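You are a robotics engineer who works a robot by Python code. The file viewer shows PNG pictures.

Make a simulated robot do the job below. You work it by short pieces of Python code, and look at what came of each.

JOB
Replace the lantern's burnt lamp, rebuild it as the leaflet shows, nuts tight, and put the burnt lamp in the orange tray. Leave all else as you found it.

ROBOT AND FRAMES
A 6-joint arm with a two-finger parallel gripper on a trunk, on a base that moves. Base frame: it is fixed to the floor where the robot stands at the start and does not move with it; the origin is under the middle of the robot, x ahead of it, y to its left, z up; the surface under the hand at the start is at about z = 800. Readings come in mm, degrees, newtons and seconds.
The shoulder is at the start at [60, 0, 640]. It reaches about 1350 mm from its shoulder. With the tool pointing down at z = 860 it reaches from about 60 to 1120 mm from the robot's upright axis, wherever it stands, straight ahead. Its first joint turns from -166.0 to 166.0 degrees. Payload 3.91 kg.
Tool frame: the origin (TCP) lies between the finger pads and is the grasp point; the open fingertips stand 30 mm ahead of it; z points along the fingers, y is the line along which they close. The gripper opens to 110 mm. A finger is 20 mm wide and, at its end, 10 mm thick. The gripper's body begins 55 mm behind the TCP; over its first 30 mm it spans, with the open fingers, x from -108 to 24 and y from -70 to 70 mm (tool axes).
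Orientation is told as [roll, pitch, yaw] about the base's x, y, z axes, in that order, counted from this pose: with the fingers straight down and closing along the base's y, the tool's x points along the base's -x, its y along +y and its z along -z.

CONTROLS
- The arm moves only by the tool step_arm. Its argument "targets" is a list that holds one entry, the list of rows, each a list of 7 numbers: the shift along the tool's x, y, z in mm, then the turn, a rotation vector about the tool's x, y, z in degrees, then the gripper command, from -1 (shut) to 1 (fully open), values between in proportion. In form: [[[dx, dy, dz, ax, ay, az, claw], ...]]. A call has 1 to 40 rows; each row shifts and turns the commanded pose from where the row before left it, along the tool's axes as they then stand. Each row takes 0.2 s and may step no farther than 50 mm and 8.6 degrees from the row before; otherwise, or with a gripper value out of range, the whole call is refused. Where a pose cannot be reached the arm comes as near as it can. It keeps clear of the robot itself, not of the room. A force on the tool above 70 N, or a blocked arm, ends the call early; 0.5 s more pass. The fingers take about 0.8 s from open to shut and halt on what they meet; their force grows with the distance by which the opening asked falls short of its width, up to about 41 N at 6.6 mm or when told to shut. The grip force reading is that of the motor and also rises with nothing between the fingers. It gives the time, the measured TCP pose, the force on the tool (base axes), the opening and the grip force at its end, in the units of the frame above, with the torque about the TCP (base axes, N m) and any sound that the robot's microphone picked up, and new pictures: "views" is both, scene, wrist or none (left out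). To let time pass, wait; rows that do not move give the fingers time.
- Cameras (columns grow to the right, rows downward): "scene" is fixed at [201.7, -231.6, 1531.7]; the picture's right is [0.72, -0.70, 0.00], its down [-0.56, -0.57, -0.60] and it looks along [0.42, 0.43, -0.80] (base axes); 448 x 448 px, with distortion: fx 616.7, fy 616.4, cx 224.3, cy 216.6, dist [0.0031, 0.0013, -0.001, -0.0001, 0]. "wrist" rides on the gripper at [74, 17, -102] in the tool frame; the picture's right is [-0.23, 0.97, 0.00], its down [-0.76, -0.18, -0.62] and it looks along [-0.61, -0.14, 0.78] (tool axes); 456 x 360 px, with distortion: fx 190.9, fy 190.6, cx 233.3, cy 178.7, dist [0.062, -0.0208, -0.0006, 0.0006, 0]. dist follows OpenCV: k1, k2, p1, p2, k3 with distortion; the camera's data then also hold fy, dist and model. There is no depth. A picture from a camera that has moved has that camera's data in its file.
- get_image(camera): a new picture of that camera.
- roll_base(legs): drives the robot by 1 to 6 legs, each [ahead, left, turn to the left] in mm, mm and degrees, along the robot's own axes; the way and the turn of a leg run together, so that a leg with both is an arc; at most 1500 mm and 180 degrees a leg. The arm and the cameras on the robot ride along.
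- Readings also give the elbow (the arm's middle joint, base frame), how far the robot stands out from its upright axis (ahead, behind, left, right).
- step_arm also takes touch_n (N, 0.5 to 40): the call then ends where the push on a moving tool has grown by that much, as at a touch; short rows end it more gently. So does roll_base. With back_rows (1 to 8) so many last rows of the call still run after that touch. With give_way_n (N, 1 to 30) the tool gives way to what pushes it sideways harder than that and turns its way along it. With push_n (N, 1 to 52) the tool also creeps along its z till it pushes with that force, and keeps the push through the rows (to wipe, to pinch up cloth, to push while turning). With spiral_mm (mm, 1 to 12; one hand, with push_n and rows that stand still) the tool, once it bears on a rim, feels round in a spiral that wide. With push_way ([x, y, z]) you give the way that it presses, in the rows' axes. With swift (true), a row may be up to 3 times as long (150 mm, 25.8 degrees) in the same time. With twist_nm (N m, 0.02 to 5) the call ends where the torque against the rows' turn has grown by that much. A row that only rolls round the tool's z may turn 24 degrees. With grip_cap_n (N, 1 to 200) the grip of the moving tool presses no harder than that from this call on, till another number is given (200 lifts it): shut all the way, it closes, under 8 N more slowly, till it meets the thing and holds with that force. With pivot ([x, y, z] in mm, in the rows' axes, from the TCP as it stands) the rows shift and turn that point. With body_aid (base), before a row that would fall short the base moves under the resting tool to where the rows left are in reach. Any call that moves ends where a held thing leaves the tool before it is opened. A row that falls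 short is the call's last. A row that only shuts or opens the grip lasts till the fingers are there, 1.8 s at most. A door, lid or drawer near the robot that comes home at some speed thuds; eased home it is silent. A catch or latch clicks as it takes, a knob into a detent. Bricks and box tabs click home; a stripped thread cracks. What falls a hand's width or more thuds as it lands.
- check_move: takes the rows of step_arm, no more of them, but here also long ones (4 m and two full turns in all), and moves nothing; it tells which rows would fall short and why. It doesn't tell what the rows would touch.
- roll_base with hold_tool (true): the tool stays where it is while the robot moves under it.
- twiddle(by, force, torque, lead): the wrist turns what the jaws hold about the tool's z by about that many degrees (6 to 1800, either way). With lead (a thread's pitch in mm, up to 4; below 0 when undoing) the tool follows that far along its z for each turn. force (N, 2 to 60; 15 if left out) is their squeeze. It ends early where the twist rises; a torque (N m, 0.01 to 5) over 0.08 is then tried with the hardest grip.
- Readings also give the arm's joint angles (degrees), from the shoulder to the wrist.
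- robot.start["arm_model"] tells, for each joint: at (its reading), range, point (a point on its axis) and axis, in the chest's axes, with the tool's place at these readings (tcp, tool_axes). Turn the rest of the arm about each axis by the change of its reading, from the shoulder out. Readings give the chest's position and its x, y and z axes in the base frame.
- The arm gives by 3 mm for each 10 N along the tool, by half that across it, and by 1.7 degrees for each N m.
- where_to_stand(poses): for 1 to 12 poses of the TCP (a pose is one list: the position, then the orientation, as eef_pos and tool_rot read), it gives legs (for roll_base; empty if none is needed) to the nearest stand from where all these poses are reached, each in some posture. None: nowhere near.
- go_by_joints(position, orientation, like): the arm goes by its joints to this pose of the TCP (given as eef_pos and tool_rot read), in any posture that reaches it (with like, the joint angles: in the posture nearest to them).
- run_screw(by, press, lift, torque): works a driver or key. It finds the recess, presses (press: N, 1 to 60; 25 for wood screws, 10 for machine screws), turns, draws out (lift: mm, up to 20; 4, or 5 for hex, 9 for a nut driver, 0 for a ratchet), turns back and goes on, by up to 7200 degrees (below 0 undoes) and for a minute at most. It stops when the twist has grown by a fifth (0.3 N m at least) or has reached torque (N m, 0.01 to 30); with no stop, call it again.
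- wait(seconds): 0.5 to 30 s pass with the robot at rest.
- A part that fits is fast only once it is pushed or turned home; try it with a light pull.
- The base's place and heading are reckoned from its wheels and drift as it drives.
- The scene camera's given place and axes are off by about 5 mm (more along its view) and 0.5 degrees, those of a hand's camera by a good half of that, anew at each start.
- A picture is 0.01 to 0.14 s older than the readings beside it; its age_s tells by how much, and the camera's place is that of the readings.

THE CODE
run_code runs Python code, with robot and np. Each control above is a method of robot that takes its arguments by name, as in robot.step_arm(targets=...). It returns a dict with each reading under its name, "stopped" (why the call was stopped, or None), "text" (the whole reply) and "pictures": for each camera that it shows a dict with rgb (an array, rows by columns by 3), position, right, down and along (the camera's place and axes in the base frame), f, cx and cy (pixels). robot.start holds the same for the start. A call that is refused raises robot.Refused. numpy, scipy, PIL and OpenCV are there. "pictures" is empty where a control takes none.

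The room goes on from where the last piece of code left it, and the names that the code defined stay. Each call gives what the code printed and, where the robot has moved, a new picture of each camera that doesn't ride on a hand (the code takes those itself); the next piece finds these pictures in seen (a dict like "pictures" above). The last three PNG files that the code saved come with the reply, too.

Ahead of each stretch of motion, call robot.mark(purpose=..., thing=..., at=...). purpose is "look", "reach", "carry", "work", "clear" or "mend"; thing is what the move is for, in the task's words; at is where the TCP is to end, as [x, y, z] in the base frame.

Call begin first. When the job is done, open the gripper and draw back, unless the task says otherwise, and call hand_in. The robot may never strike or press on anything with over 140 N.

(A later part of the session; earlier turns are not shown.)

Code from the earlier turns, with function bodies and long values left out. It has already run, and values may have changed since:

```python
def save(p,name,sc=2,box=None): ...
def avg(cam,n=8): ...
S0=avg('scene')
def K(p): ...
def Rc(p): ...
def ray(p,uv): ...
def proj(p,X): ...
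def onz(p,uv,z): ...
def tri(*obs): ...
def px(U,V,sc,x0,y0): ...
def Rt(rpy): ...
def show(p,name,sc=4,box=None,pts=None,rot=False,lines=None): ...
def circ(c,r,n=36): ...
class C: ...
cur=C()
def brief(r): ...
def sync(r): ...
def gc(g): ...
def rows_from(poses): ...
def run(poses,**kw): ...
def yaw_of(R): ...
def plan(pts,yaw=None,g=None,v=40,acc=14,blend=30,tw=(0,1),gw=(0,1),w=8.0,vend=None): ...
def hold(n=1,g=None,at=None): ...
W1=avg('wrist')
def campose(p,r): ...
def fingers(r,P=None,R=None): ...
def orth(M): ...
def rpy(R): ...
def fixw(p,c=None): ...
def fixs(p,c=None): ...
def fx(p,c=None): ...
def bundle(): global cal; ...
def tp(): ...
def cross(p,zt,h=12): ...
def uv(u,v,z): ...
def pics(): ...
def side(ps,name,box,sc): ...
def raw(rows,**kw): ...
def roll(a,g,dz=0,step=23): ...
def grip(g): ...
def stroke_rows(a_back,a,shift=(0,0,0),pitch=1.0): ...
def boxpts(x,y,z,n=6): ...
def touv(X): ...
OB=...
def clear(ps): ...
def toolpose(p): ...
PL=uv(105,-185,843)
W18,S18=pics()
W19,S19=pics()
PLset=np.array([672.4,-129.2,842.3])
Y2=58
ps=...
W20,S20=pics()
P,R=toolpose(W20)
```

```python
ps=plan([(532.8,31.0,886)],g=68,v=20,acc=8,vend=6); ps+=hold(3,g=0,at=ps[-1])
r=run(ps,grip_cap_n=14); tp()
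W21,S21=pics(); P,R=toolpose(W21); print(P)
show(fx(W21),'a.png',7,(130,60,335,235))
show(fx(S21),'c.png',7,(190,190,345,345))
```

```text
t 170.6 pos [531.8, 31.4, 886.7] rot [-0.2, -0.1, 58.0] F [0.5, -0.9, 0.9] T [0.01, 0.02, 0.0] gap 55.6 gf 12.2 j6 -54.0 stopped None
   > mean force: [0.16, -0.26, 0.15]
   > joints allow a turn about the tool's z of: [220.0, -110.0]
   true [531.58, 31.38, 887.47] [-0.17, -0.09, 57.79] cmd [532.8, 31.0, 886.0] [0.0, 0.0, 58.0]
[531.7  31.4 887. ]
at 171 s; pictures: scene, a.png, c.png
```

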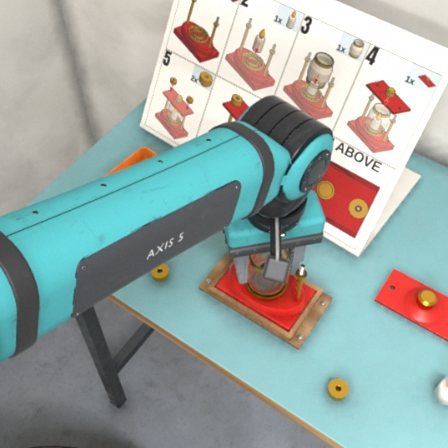

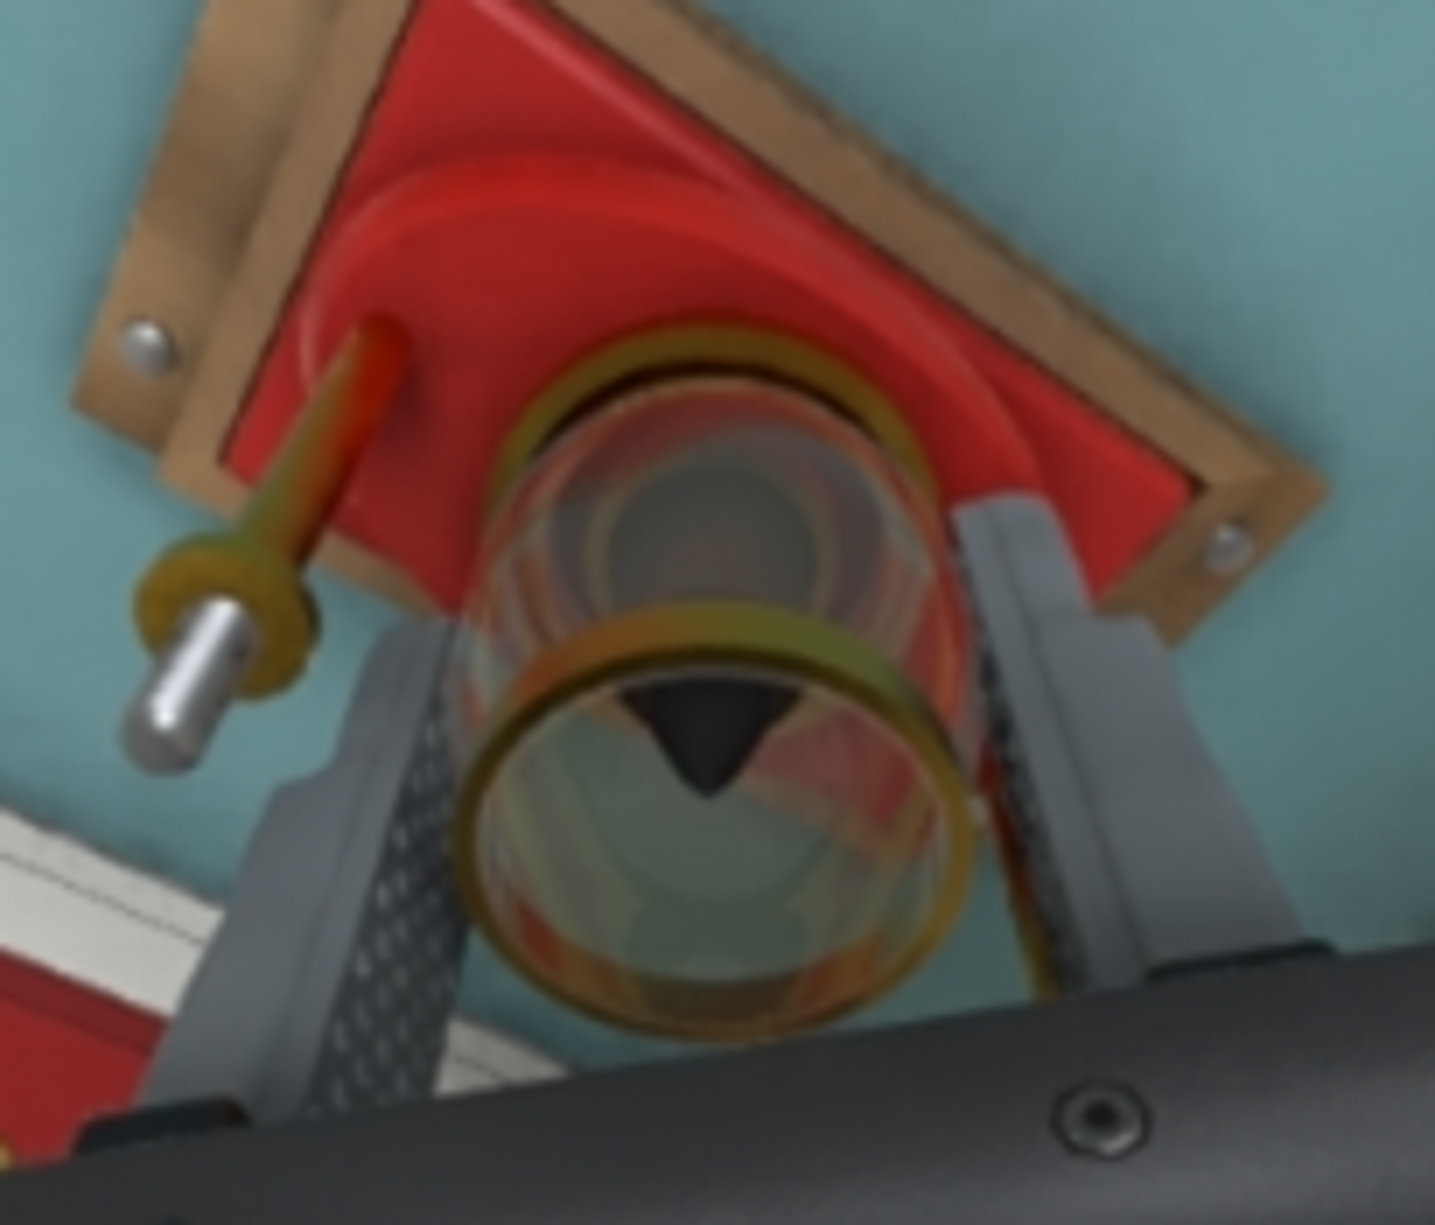

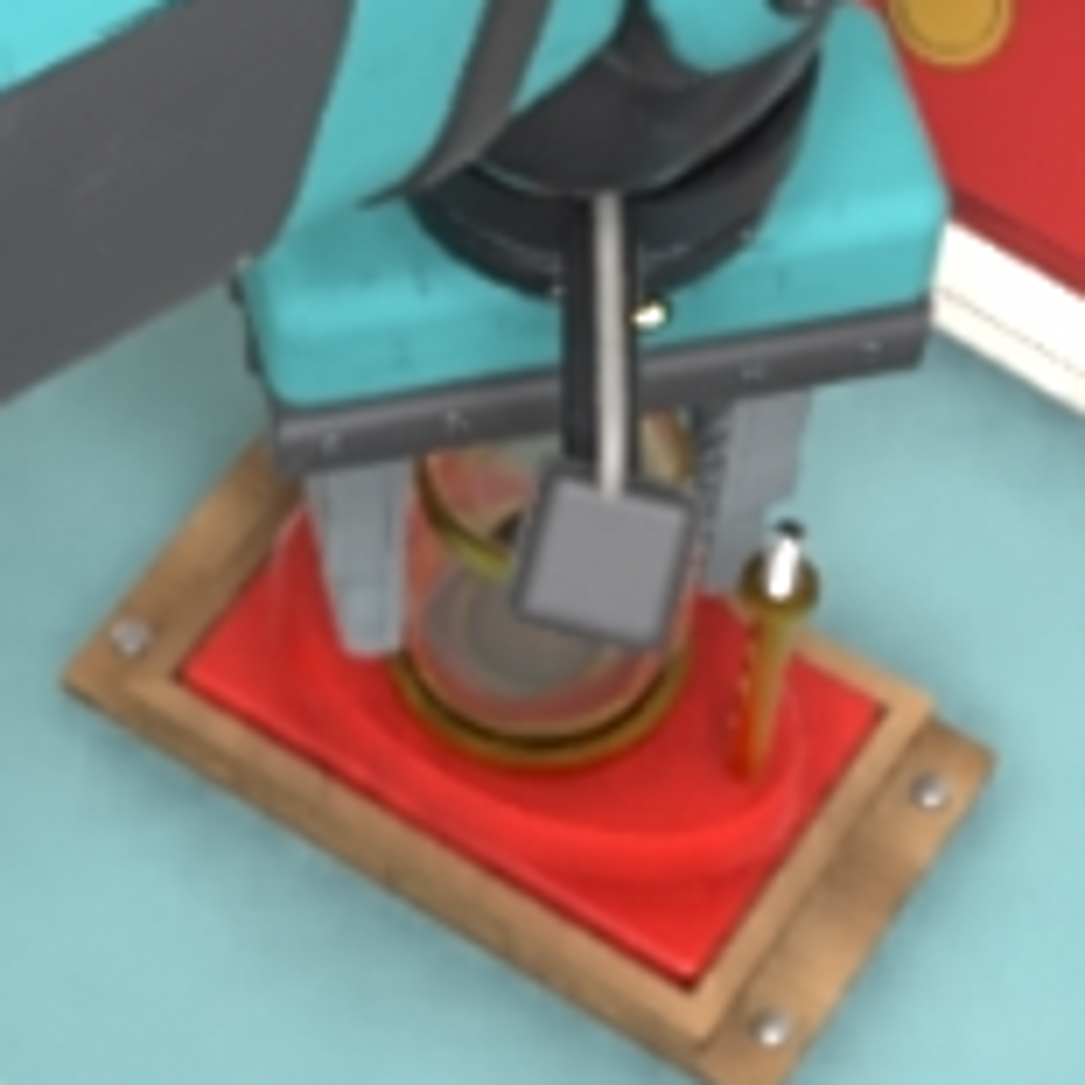

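```python
GLhome=cur.p.copy()
GL=uv(8,-165,857)
robot.mark(purpose='carry',thing='glass',at=GL.round(1).tolist())
r=run(plan([cur.p+[0,0,12]],v=5,acc=4),touch_n=4)
W22,S22=pics()
if not r['stopped'] and r['contact_force'][2]>-1.9:
    OB['lantern']=((-10,10),(-55,55),(800,916))
    ps=plan([(532.8,31.0,1000),(GL[0],GL[1],995),(GL[0],GL[1],868)],blend=[25,45],v=35,acc=9)
    assert clear(ps)>12
    r=run(ps)
    r=run(plan([(GL[0],GL[1],850)],v=2.5,acc=3),touch_n=2.5); tp()
W23,S23=pics()
show(fx(W22),'a.png',5,(130,60,335,235))
show(fx(W23),'b.png',5,(130,60,335,235)); show(W23,'c.png',2.5)
```

```text
t 171.8 pos [531.2, 31.7, 899.5] rot [-0.2, -0.1, 58.0] F [-0.5, 0.1, -0.7] T [0.03, 0.0, -0.01] gap 55.6 gf 12.3 j6 -54.0 stopped None
   > joints allow a turn about the tool's z of: [220.0, -110.0]
rows 15 clear {'lantern': 37, 'newlamp': 58, 'tray': 140, 'leaflet': 73}
t 175.2 pos [572.8, -128.8, 868.4] rot [-0.2, -0.1, 58.0] F [-0.9, -0.2, -0.5] T [0.03, 0.01, 0.01] gap 55.6 gf 12.3 j6 -72.0 stopped None
   > joints allow a turn about the tool's z of: [240.0, -100.0]
t 177.3 pos [572.3, -127.3, 853.1] rot [-0.1, -0.1, 57.9] F [-0.5, -0.4, 0.5] T [-0.03, -0.04, -0.01] gap 55.6 gf 12.3 j6 -72.0 stopped stopped in row 8: the force on the tool changed by as much as was asked; the commanded pose now lies on the row's line, as far along as the tool got
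   > joints allow a turn about the tool's z of: [240.0, -100.0]
   > stopped in row 8: the force on the tool changed by as much as was asked; the commanded pose now lies on the row's line, as far along as the tool got
   true [572.45, -128.45, 854.08] [-0.07, -0.05, 57.83] cmd [572.3, -127.3, 853.1] [-0.1, -0.1, 57.9]
at 177 s; pictures: scene, a.png, b.png, c.png
```

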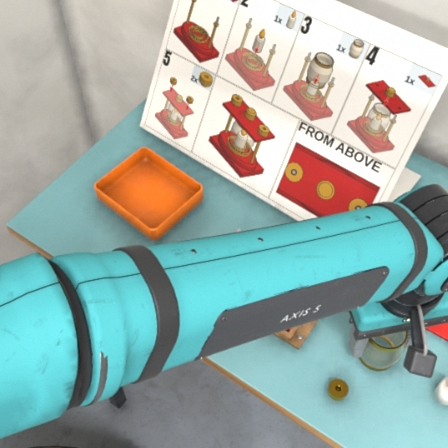

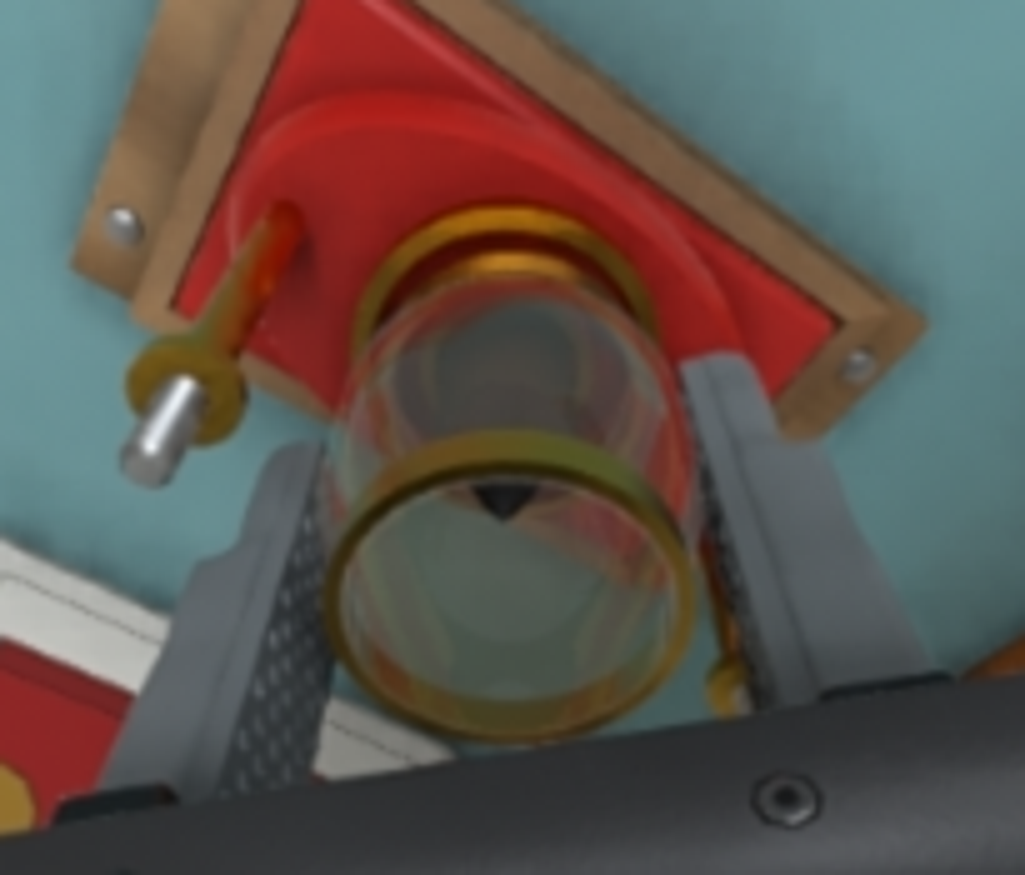

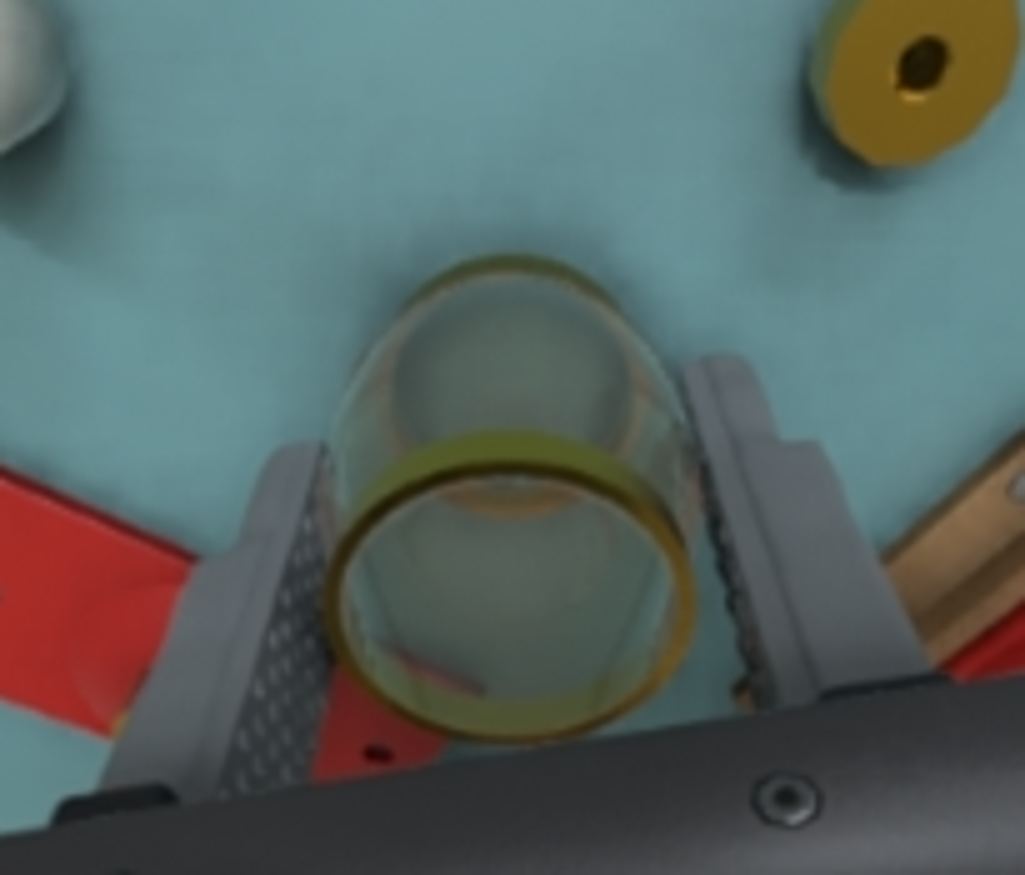

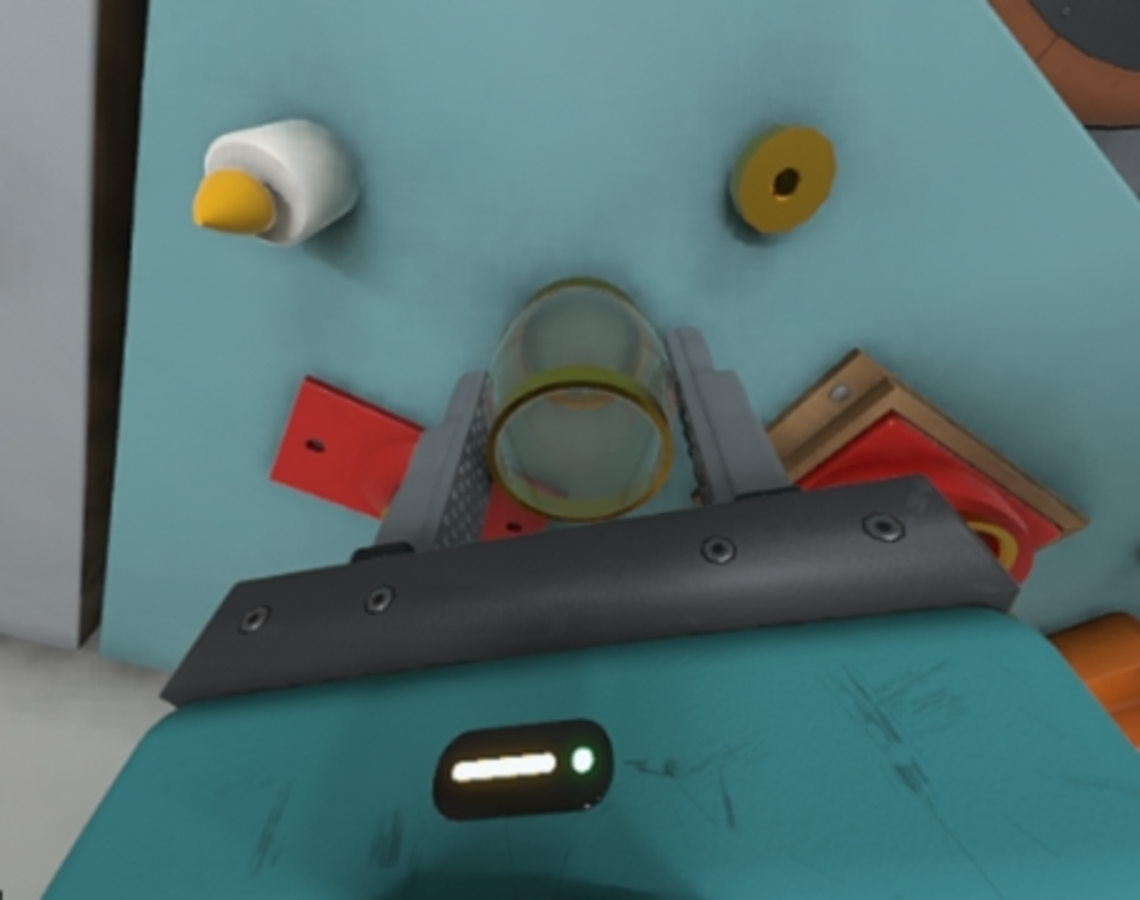

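```python
tip,e=tri((fx(W23),px(199,222,2.5,0,0)),(fx(W18),px(94,402,2.5,0,0)),(fx(W1),px(20,416,2.5,0,0))); print('new tip',tip,e)
print('burnt tip',tri((fx(W21),px(708,797,7,130,60)),(fx(W20),px(705,632,7,130,40)),(fx(S20),px(552,487,7,190,190))))
show(fx(W23),'a.png',10,(65,35,165,115),lines=[circ((tip[0],tip[1],802),12),circ((tip[0],tip[1],836),12)])
GLset=np.array([572.6,-128.0,853.5])
cur.p=GLset.copy(); cur.R=Rt([-0.04,-0.03,57.95])
robot.mark(purpose='clear',thing='glass',at=[572.6,-128,930])
r=run(hold(1,g=70))
robot.mark(purpose='reach',thing='burnt lamp',at=[532.3,31.4,880])
ps=plan([(572.6,-128,968),(532.3,31.4,975),(532.3,31.4,932)],g=40,gw=(.35,.8),blend=[45,22],v=38,acc=11,vend=7)
assert clear(ps)>12
print([ (touv(q[None])[0].round().tolist(),round(g)) for q,Q,g in ps])
r=run(ps); tp()
W24,S24=pics(); P,R=toolpose(W24); print(P)
show(fx(W24),'b.png',9,(165,65,300,200),lines=[circ((532.3,31.4,z),rr) for z,rr in((835.5,12),(869,12),(840,28))])
show(fx(S24),'c.png',7,(190,190,345,345))
```

```text
new tip [ 588.  -217.   853.6] [0.1, 0.7, 0.8]
burnt tip (array([533.5,  32.5, 885.1]), [0.1, 0.4, 0.4])
t 177.9 pos [571.8, -127.6, 852.9] rot [0.0, 0.0, 57.9] F [-0.4, -0.9, -0.1] T [0.0, 0.04, 0.02] gap 69.8 gf 0.1 j6 -72.0 stopped None
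   > mean force: [0.52, -0.23, 0.28]
   > joints allow a turn about the tool's z of: [240.0, -100.0]
rows 13 clear {'lantern': 36, 'newlamp': 50, 'tray': 166, 'leaflet': 70}
[([8.0, -165.0, 859.0], 70), ([8.0, -165.0, 875.0], 70), ([8.0, -165.0, 901.0], 70), ([8.0, -164.0, 934.0], 70), ([7.0, -147.0, 962.0], 68), ([5.0, -115.0, 970.0], 60), ([4.0, -81.0, 972.0], 52), ([2.0, -47.0, 973.0], 45), ([1.0, -19.0, 974.0], 40), ([-0.0, -2.0, 962.0], 40), ([-0.0, -1.0, 946.0], 40), ([-0.0, -1.0, 936.0], 40), ([-0.0, -1.0, 932.0], 40)]
t 180.9 pos [532.9, 30.0, 933.6] rot [-0.3, -0.2, 58.0] F [-0.9, -0.3, -0.6] T [0.06, -0.02, 0.0] gap 39.8 gf 0.1 j6 -54.2 stopped None
   > joints allow a turn about the tool's z of: [220.0, -110.0]
   true [533.34, 30.65, 933.69] [-0.34, -0.3, 57.91] cmd [532.3, 31.4, 932.0] [-0.04, -0.03, 57.95]
[533.1  30.3 933.6]
at 181 s; pictures: scene, a.png, b.png, c.png
```

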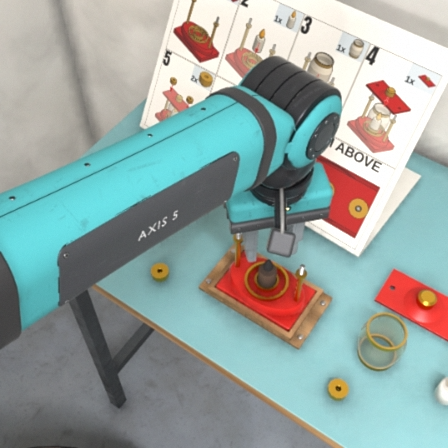

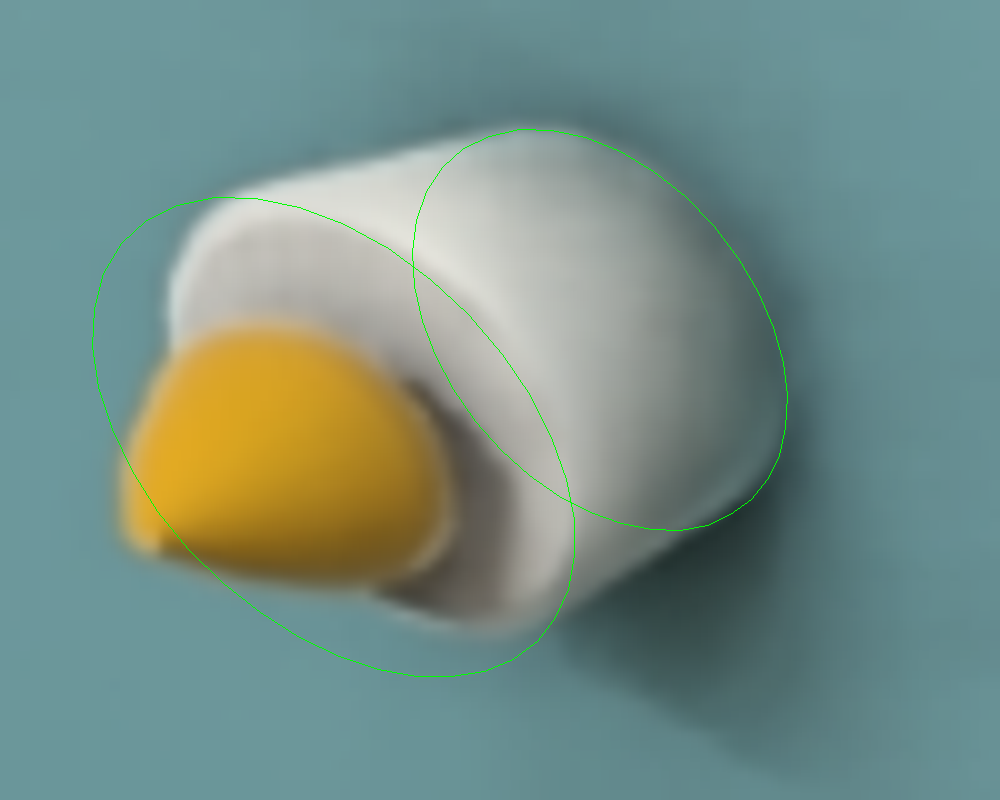

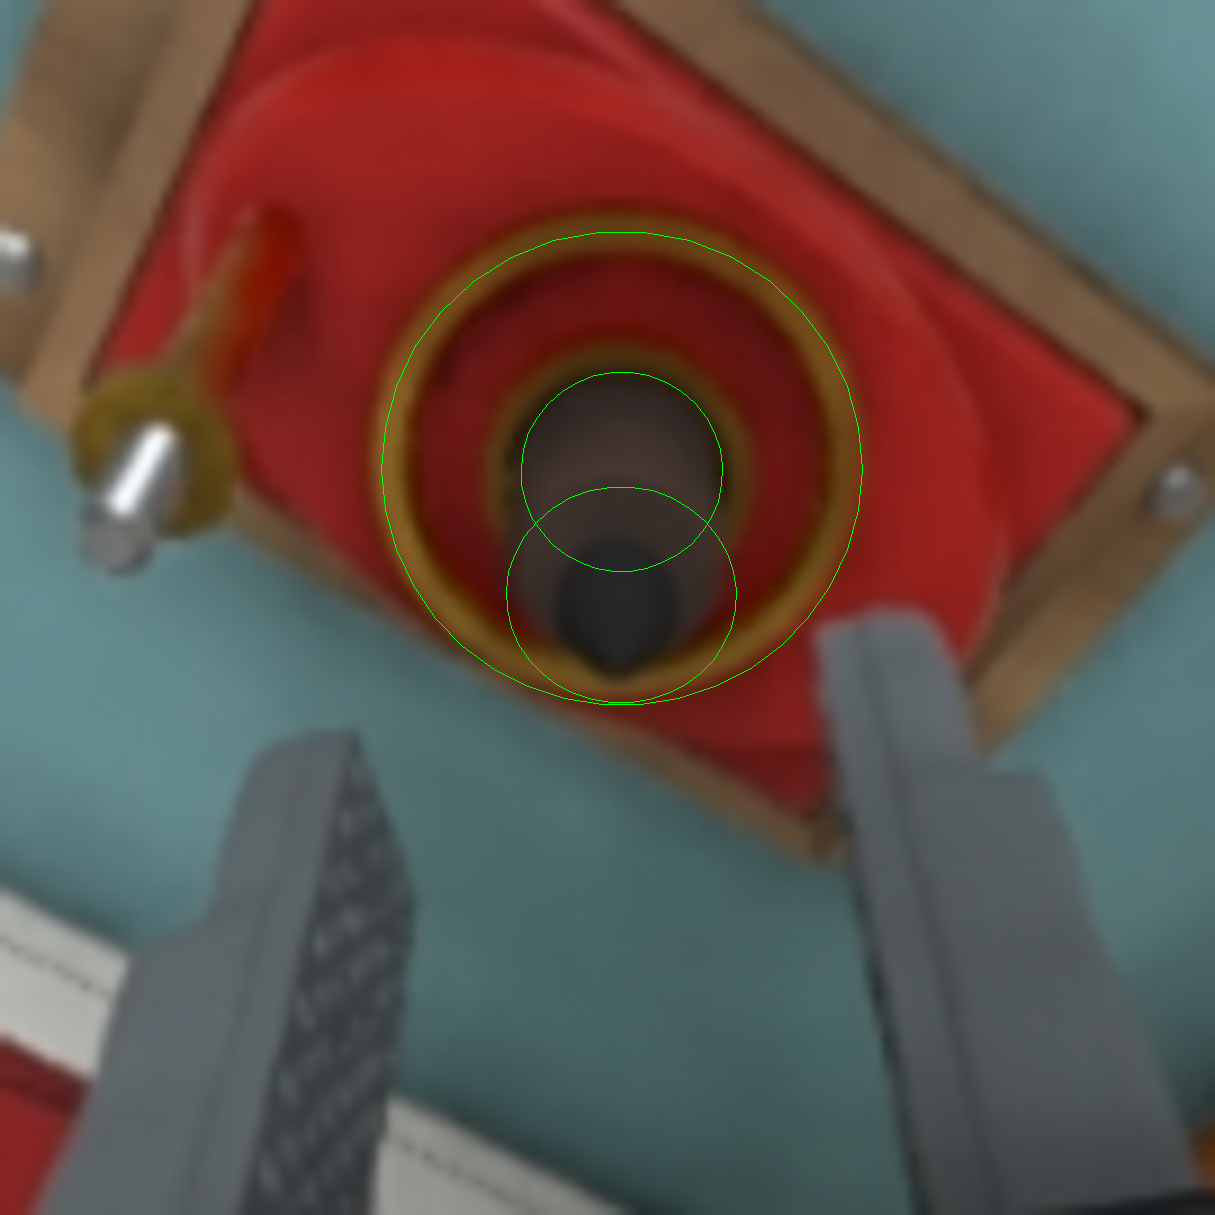

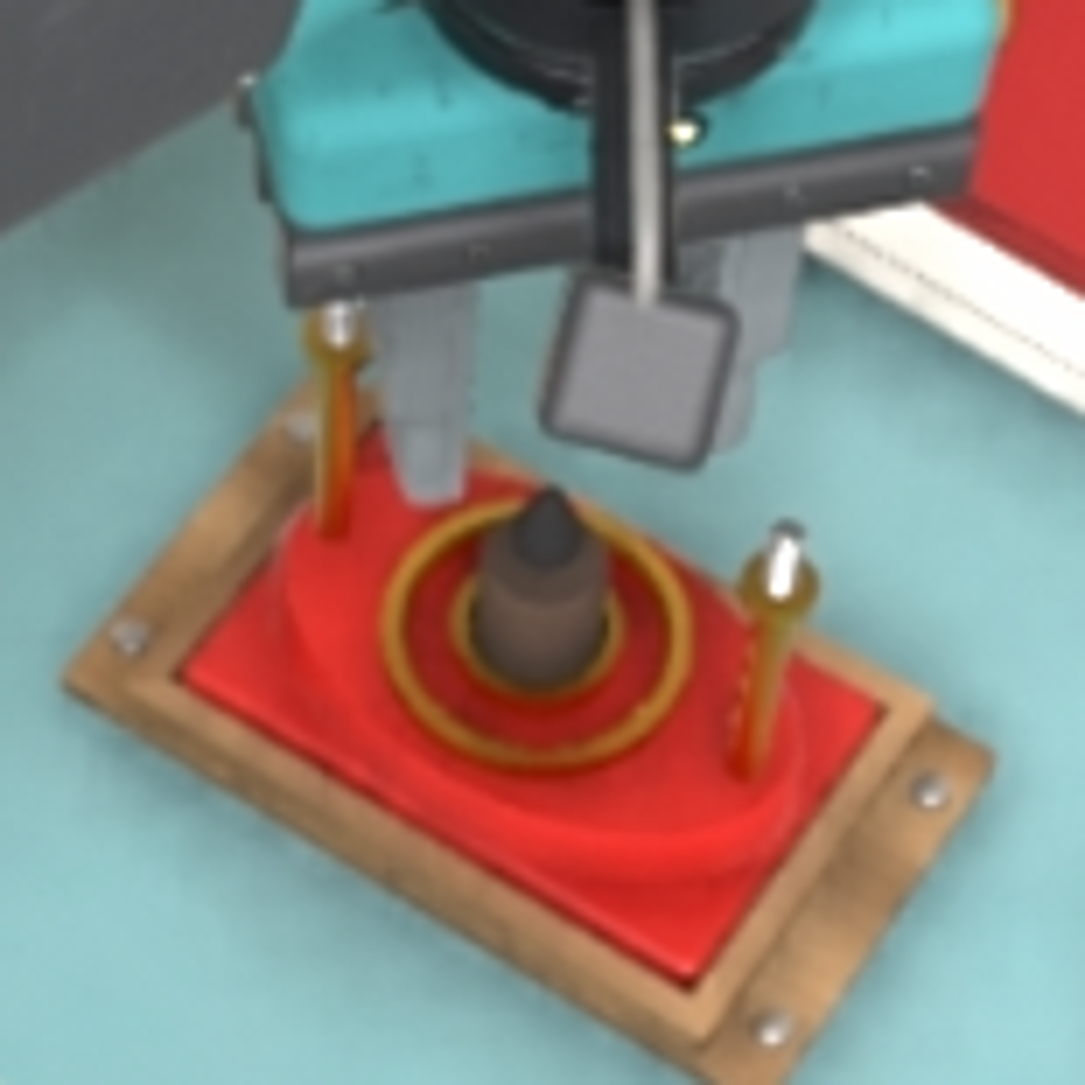

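```python
ps=plan([(532.8,31.3,879)],g=34,v=18,acc=8,vend=6); ps+=hold(3,g=0,at=ps[-1])
r=run(ps,grip_cap_n=15); tp()
W25,S25=pics(); P,R=toolpose(W25); print(P)
LPhome=cur.p.copy()
TR=np.array([526,265,850.])
robot.mark(purpose='carry',thing='burnt lamp',at=TR.tolist())
if 20<r['finger_gap']<27:
    r=run(plan([cur.p+[0,0,12]],v=5,acc=4),touch_n=4); tp()
W26,S26=pics()
show(fx(W25),'a.png',8,(165,75,300,210),lines=cross(W25,14)+cross(W25,44)[2:])
show(fx(W26),'b.png',8,(165,75,300,210))
show(fx(S26),'c.png',7,(190,190,345,345))
print([onz(fx(S0),px(*a,2.5,0,0),831).round().tolist() for a in [(238,465),(360,370),(507,470),(385,580)]])
```

```text
t 184.0 pos [532.8, 31.1, 880.1] rot [0.3, -0.1, 57.8] F [-0.8, 2.3, 0.4] T [0.09, 0.02, -0.01] gap 22.9 gf 12.2 j6 -54.4 stopped None
   > mean force: [-0.62, 2.14, 0.0]
   > joints allow a turn about the tool's z of: [220.0, -110.0]
   true [534.47, 30.69, 880.6] [0.38, -0.01, 57.9] cmd [532.8, 31.3, 879.0] [-0.04, -0.03, 57.95]
[533.5  30.9 880.3]
t 185.2 pos [533.1, 31.3, 891.5] rot [-0.1, 0.0, 57.9] F [0.5, 0.9, 1.3] T [-0.02, -0.03, -0.01] gap 22.9 gf 12.1 j6 -54.0 stopped None
   > joints allow a turn about the tool's z of: [220.0, -110.0]
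   true [534.52, 31.63, 893.31] [-0.08, -0.07, 57.9] cmd [532.8, 31.3, 891.0] [-0.04, -0.03, 57.95]
[[469.0, 321.0, 831.0], [570.0, 331.0, 831.0], [581.0, 209.0, 831.0], [478.0, 197.0, 831.0]]
at 185 s; pictures: scene, a.png, b.png, c.png
```

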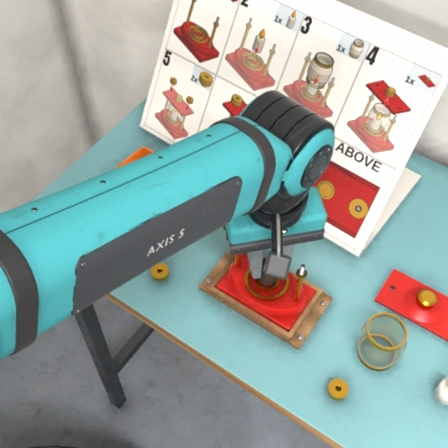

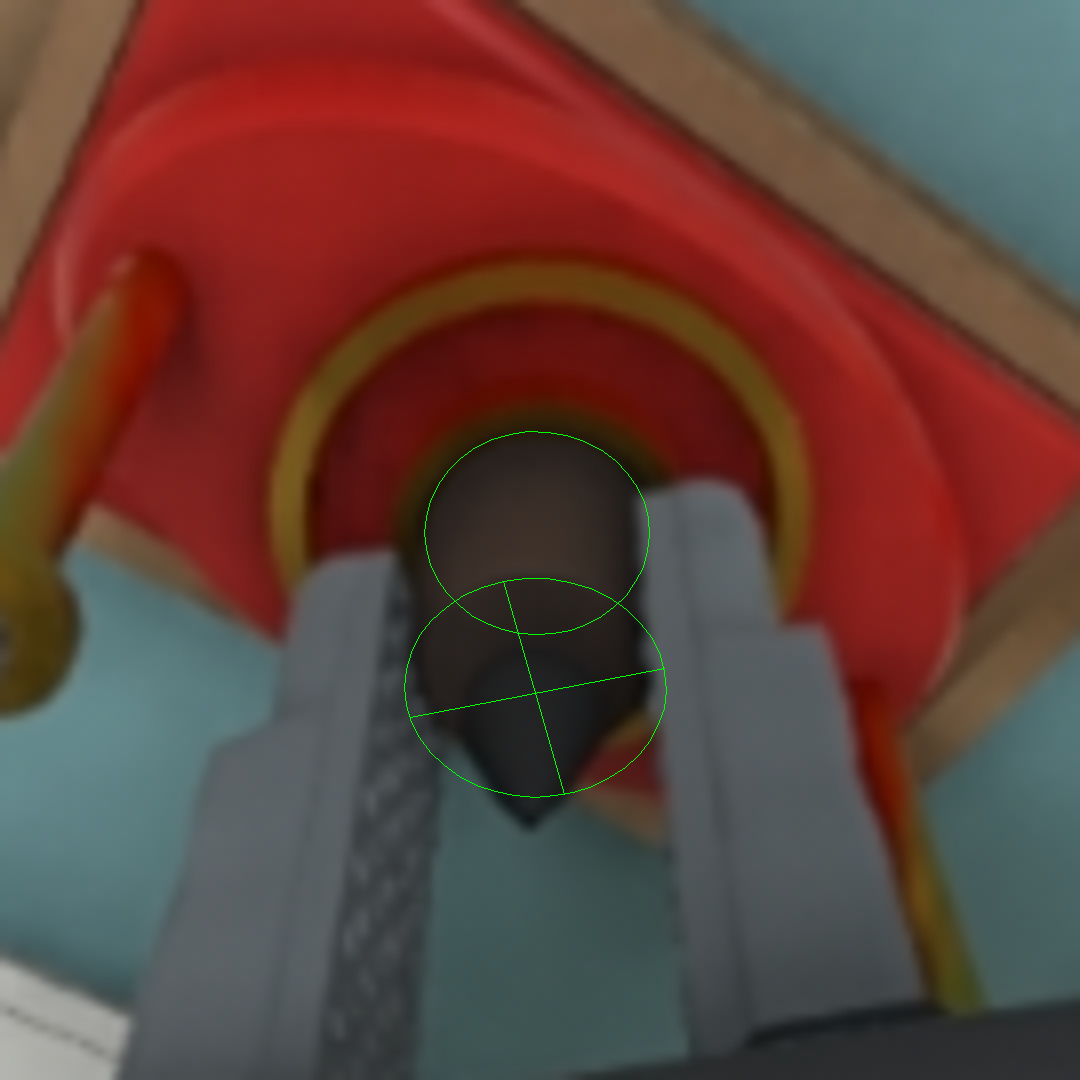

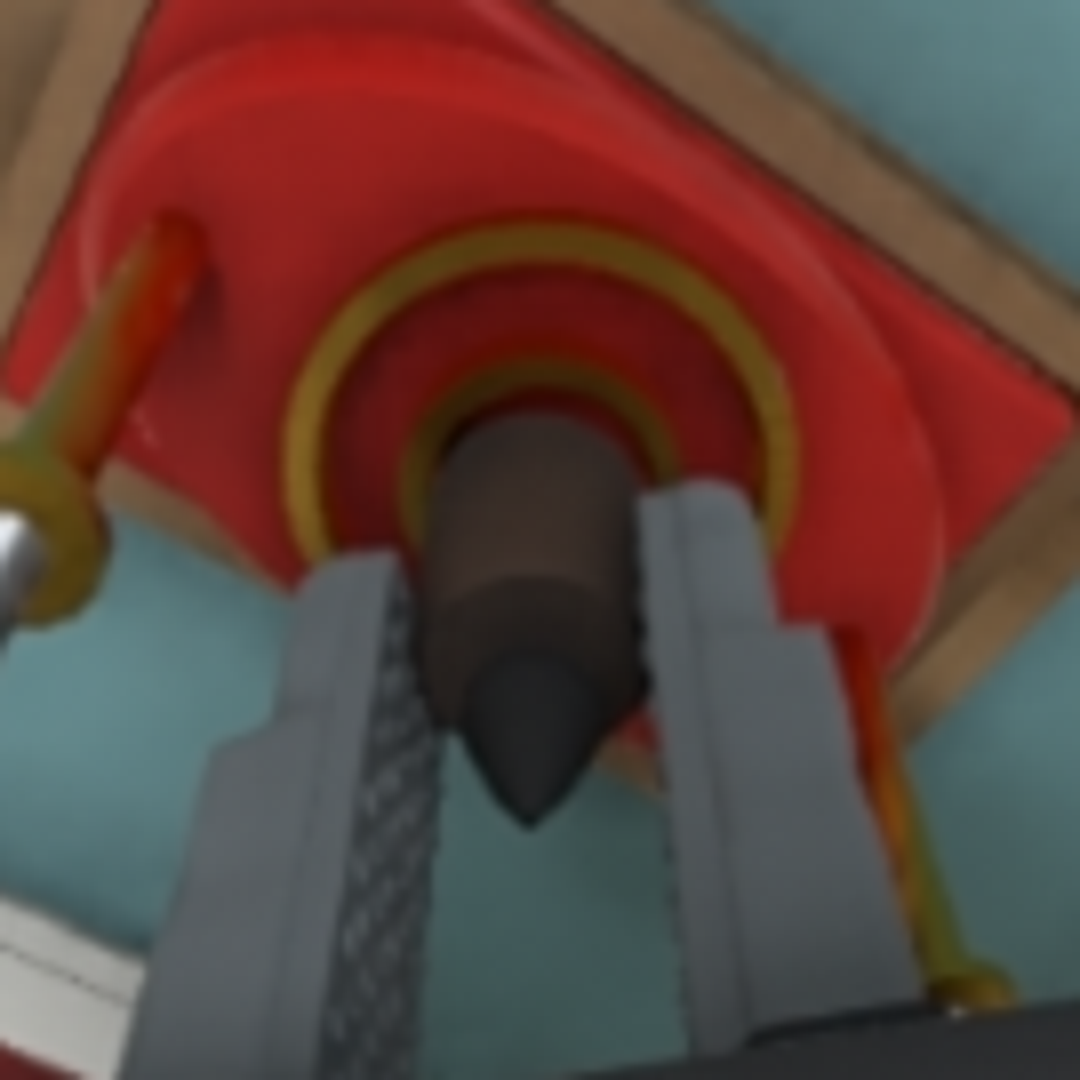

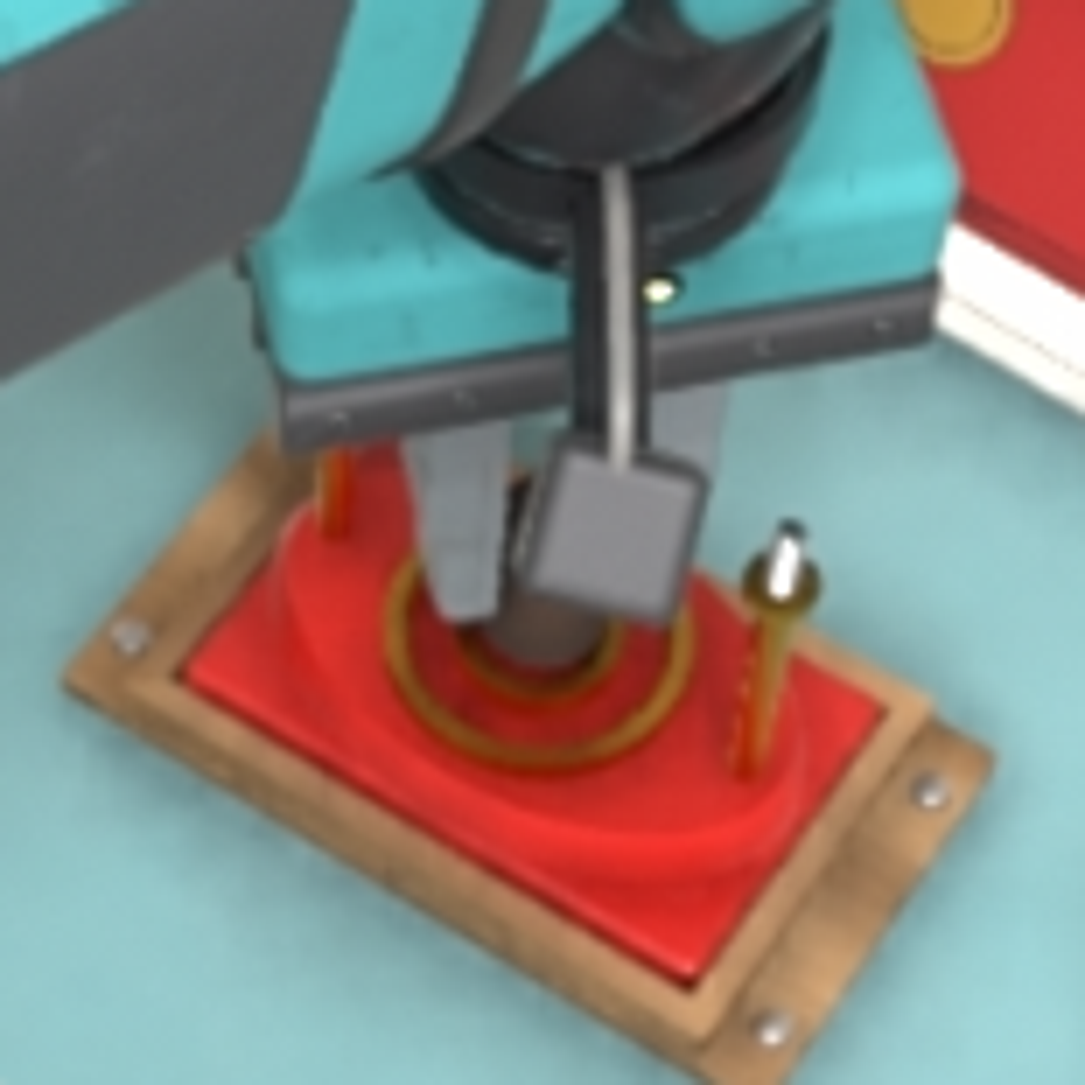

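```python
TR=np.array([521,262,851.])
robot.mark(purpose='carry',thing='burnt lamp',at=TR.tolist())
ps=plan([(532.8,31.3,992),(TR[0],TR[1],965),(TR[0],TR[1],861)],blend=[35,55],v=40,acc=10)
print([ touv(q[None])[0].round().tolist() for q,Q,g in ps])
assert clear(ps)>12
r=run(ps)
r=run(plan([(TR[0],TR[1],843)],v=2.5,acc=3),touch_n=2.5); tp()
W27,S27=pics()
show(W27,'a.png',2.5); show(fx(S27),'c.png',7,(190,190,345,345),lines=[circ((532.3,31.6,z),rr) for z,rr in((839,13.5),(839,29))])
```

```text
[[0.0, -1.0, 897.0], [0.0, -1.0, 913.0], [0.0, -1.0, 939.0], [1.0, 2.0, 974.0], [6.0, 36.0, 988.0], [11.0, 75.0, 983.0], [17.0, 113.0, 979.0], [23.0, 152.0, 974.0], [29.0, 191.0, 968.0], [33.0, 221.0, 943.0], [34.0, 228.0, 909.0], [34.0, 228.0, 883.0], [34.0, 228.0, 867.0], [34.0, 228.0, 861.0]]
rows 14 clear {'lantern': 31, 'newlamp': 194, 'tray': 77, 'leaflet': 40}
t 188.9 pos [521.2, 263.1, 860.9] rot [-0.1, 0.0, 57.9] F [0.4, 0.3, -0.2] T [-0.01, -0.01, -0.06] gap 22.9 gf 11.8 j6 -28.0 stopped None
   > joints allow a turn about the tool's z of: [200.0, -140.0]
t 190.7 pos [521.5, 262.4, 852.2] rot [-0.1, 0.0, 57.9] F [-0.3, -0.4, 1.2] T [0.01, -0.03, -0.01] gap 22.9 gf 12.3 j6 -28.1 stopped stopped in row 6: the force on the tool changed by as much as was asked; the commanded pose now lies on the row's line, as far along as the tool got
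   > joints allow a turn about the tool's z of: [200.0, -140.0]
   > stopped in row 6: the force on the tool changed by as much as was asked; the commanded pose now lies on the row's line, as far along as the tool got
   true [521.84, 261.69, 850.89] [-0.09, 0.03, 57.92] cmd [521.5, 262.4, 852.2] [-0.1, 0.0, 57.9]
at 191 s; pictures: scene, a.png, c.png
```

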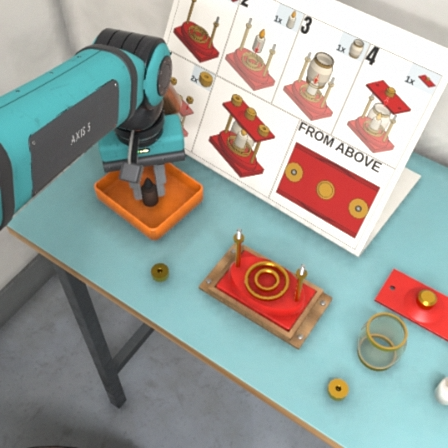

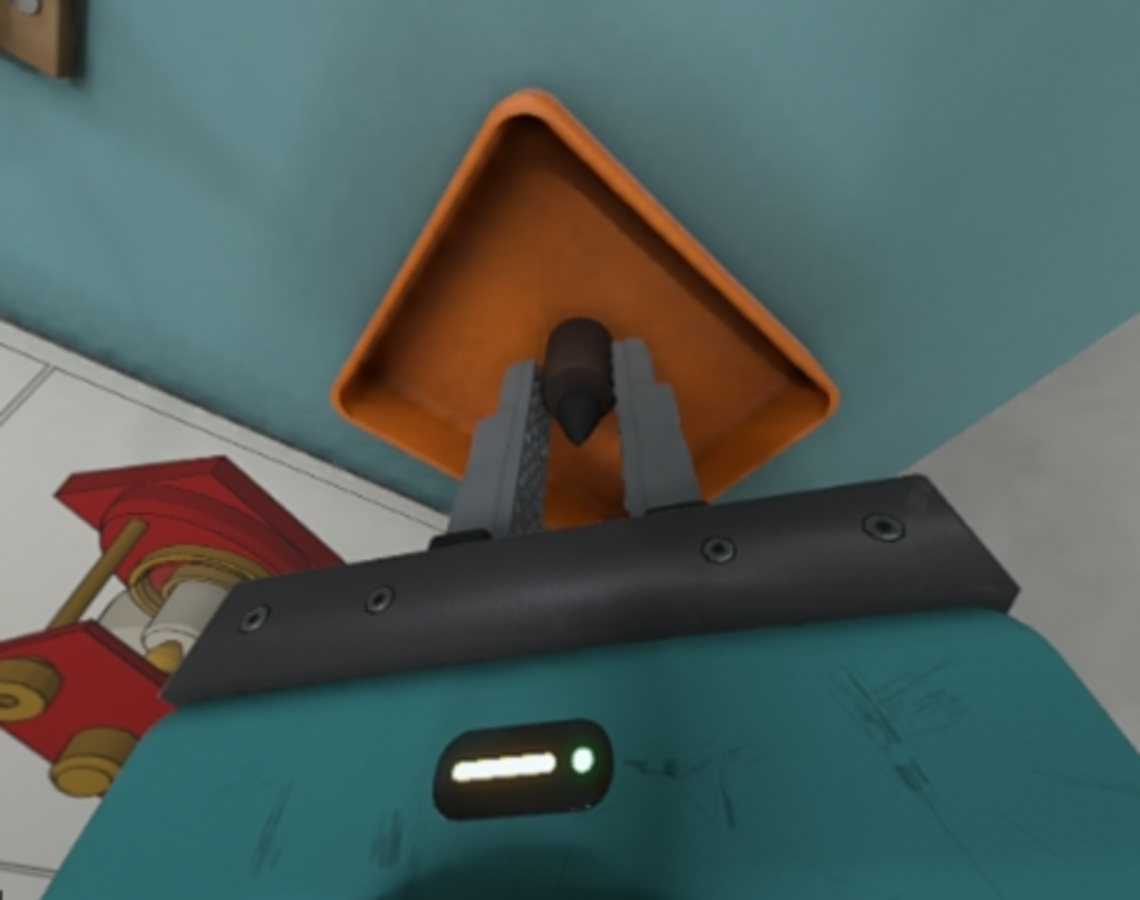

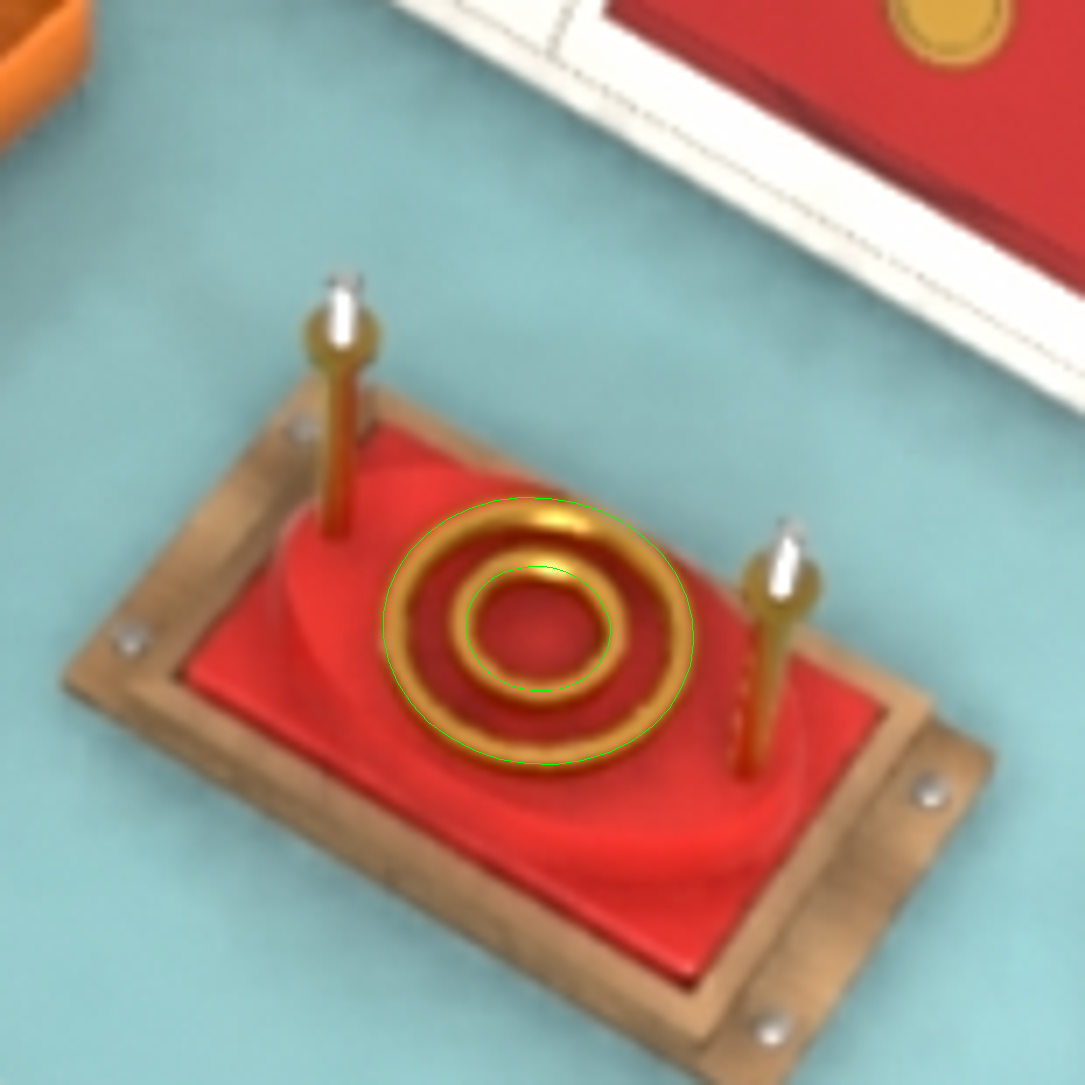

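```python
cur.p=np.array([521.3,262.1,851.6]); cur.R=Rt([-0.05,-0.02,57.93])
robot.mark(purpose='clear',thing='burnt lamp',at=[521.3,262.1,920])
r=run(hold(1,g=38))
OB['glass']=((-21,37),(-194,-136),(800,868))
robot.mark(purpose='reach',thing='new lamp',at=[588,-217,847])
ps=plan([(521.3,262.1,975),(588,-217,975),(588,-217,895)],blend=[60,55],v=46,acc=12,vend=9)
print([ touv(q[None])[0].round().tolist() for q,Q,g in ps])
assert clear(ps)>12
r=run(ps); tp()
W28,S28=pics(); P,R=toolpose(W28); print(P)
show(fx(W28),'a.png',10,(185,90,290,195),lines=[circ((588,-217,802),11.7),circ((588,-217,833),11.7),[(588,-217,833),(588,-217,853)]])
show(W28,'b.png',2.5)
```

```text
t 191.3 pos [521.7, 262.3, 851.8] rot [-0.1, 0.1, 57.9] F [-0.3, -0.8, 0.9] T [-0.01, -0.02, 0.02] gap 38.1 gf 0.0 j6 -28.1 stopped None
   > mean force: [0.07, -0.13, 0.57]
   > joints allow a turn about the tool's z of: [200.0, -140.0]
[[35.0, 228.0, 858.0], [35.0, 228.0, 877.0], [35.0, 228.0, 906.0], [34.0, 222.0, 947.0], [32.0, 189.0, 973.0], [30.0, 146.0, 975.0], [27.0, 102.0, 975.0], [24.0, 58.0, 975.0], [22.0, 15.0, 975.0], [19.0, -29.0, 975.0], [16.0, -72.0, 975.0], [14.0, -116.0, 975.0], [11.0, -160.0, 975.0], [8.0, -203.0, 975.0], [6.0, -240.0, 963.0], [5.0, -254.0, 936.0], [5.0, -255.0, 914.0], [5.0, -255.0, 900.0], [5.0, -255.0, 895.0]]
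rows 19 clear {'lantern': 105, 'newlamp': 80, 'tray': 74, 'glass': 77, 'leaflet': 38}
t 196.2 pos [589.7, -217.6, 896.1] rot [-0.1, 0.0, 57.9] F [0.2, -0.3, -0.3] T [0.0, -0.01, -0.03] gap 38.1 gf 0.0 j6 -80.2 stopped None
   > joints allow a turn about the tool's z of: [250.0, -90.0]
   true [589.84, -214.99, 895.86] [-0.04, -0.04, 57.88] cmd [588.0, -217.0, 895.0] [-0.05, -0.02, 57.93]
[ 589.8 -216.6  896. ]
at 196 s; pictures: scene, a.png, b.png
```

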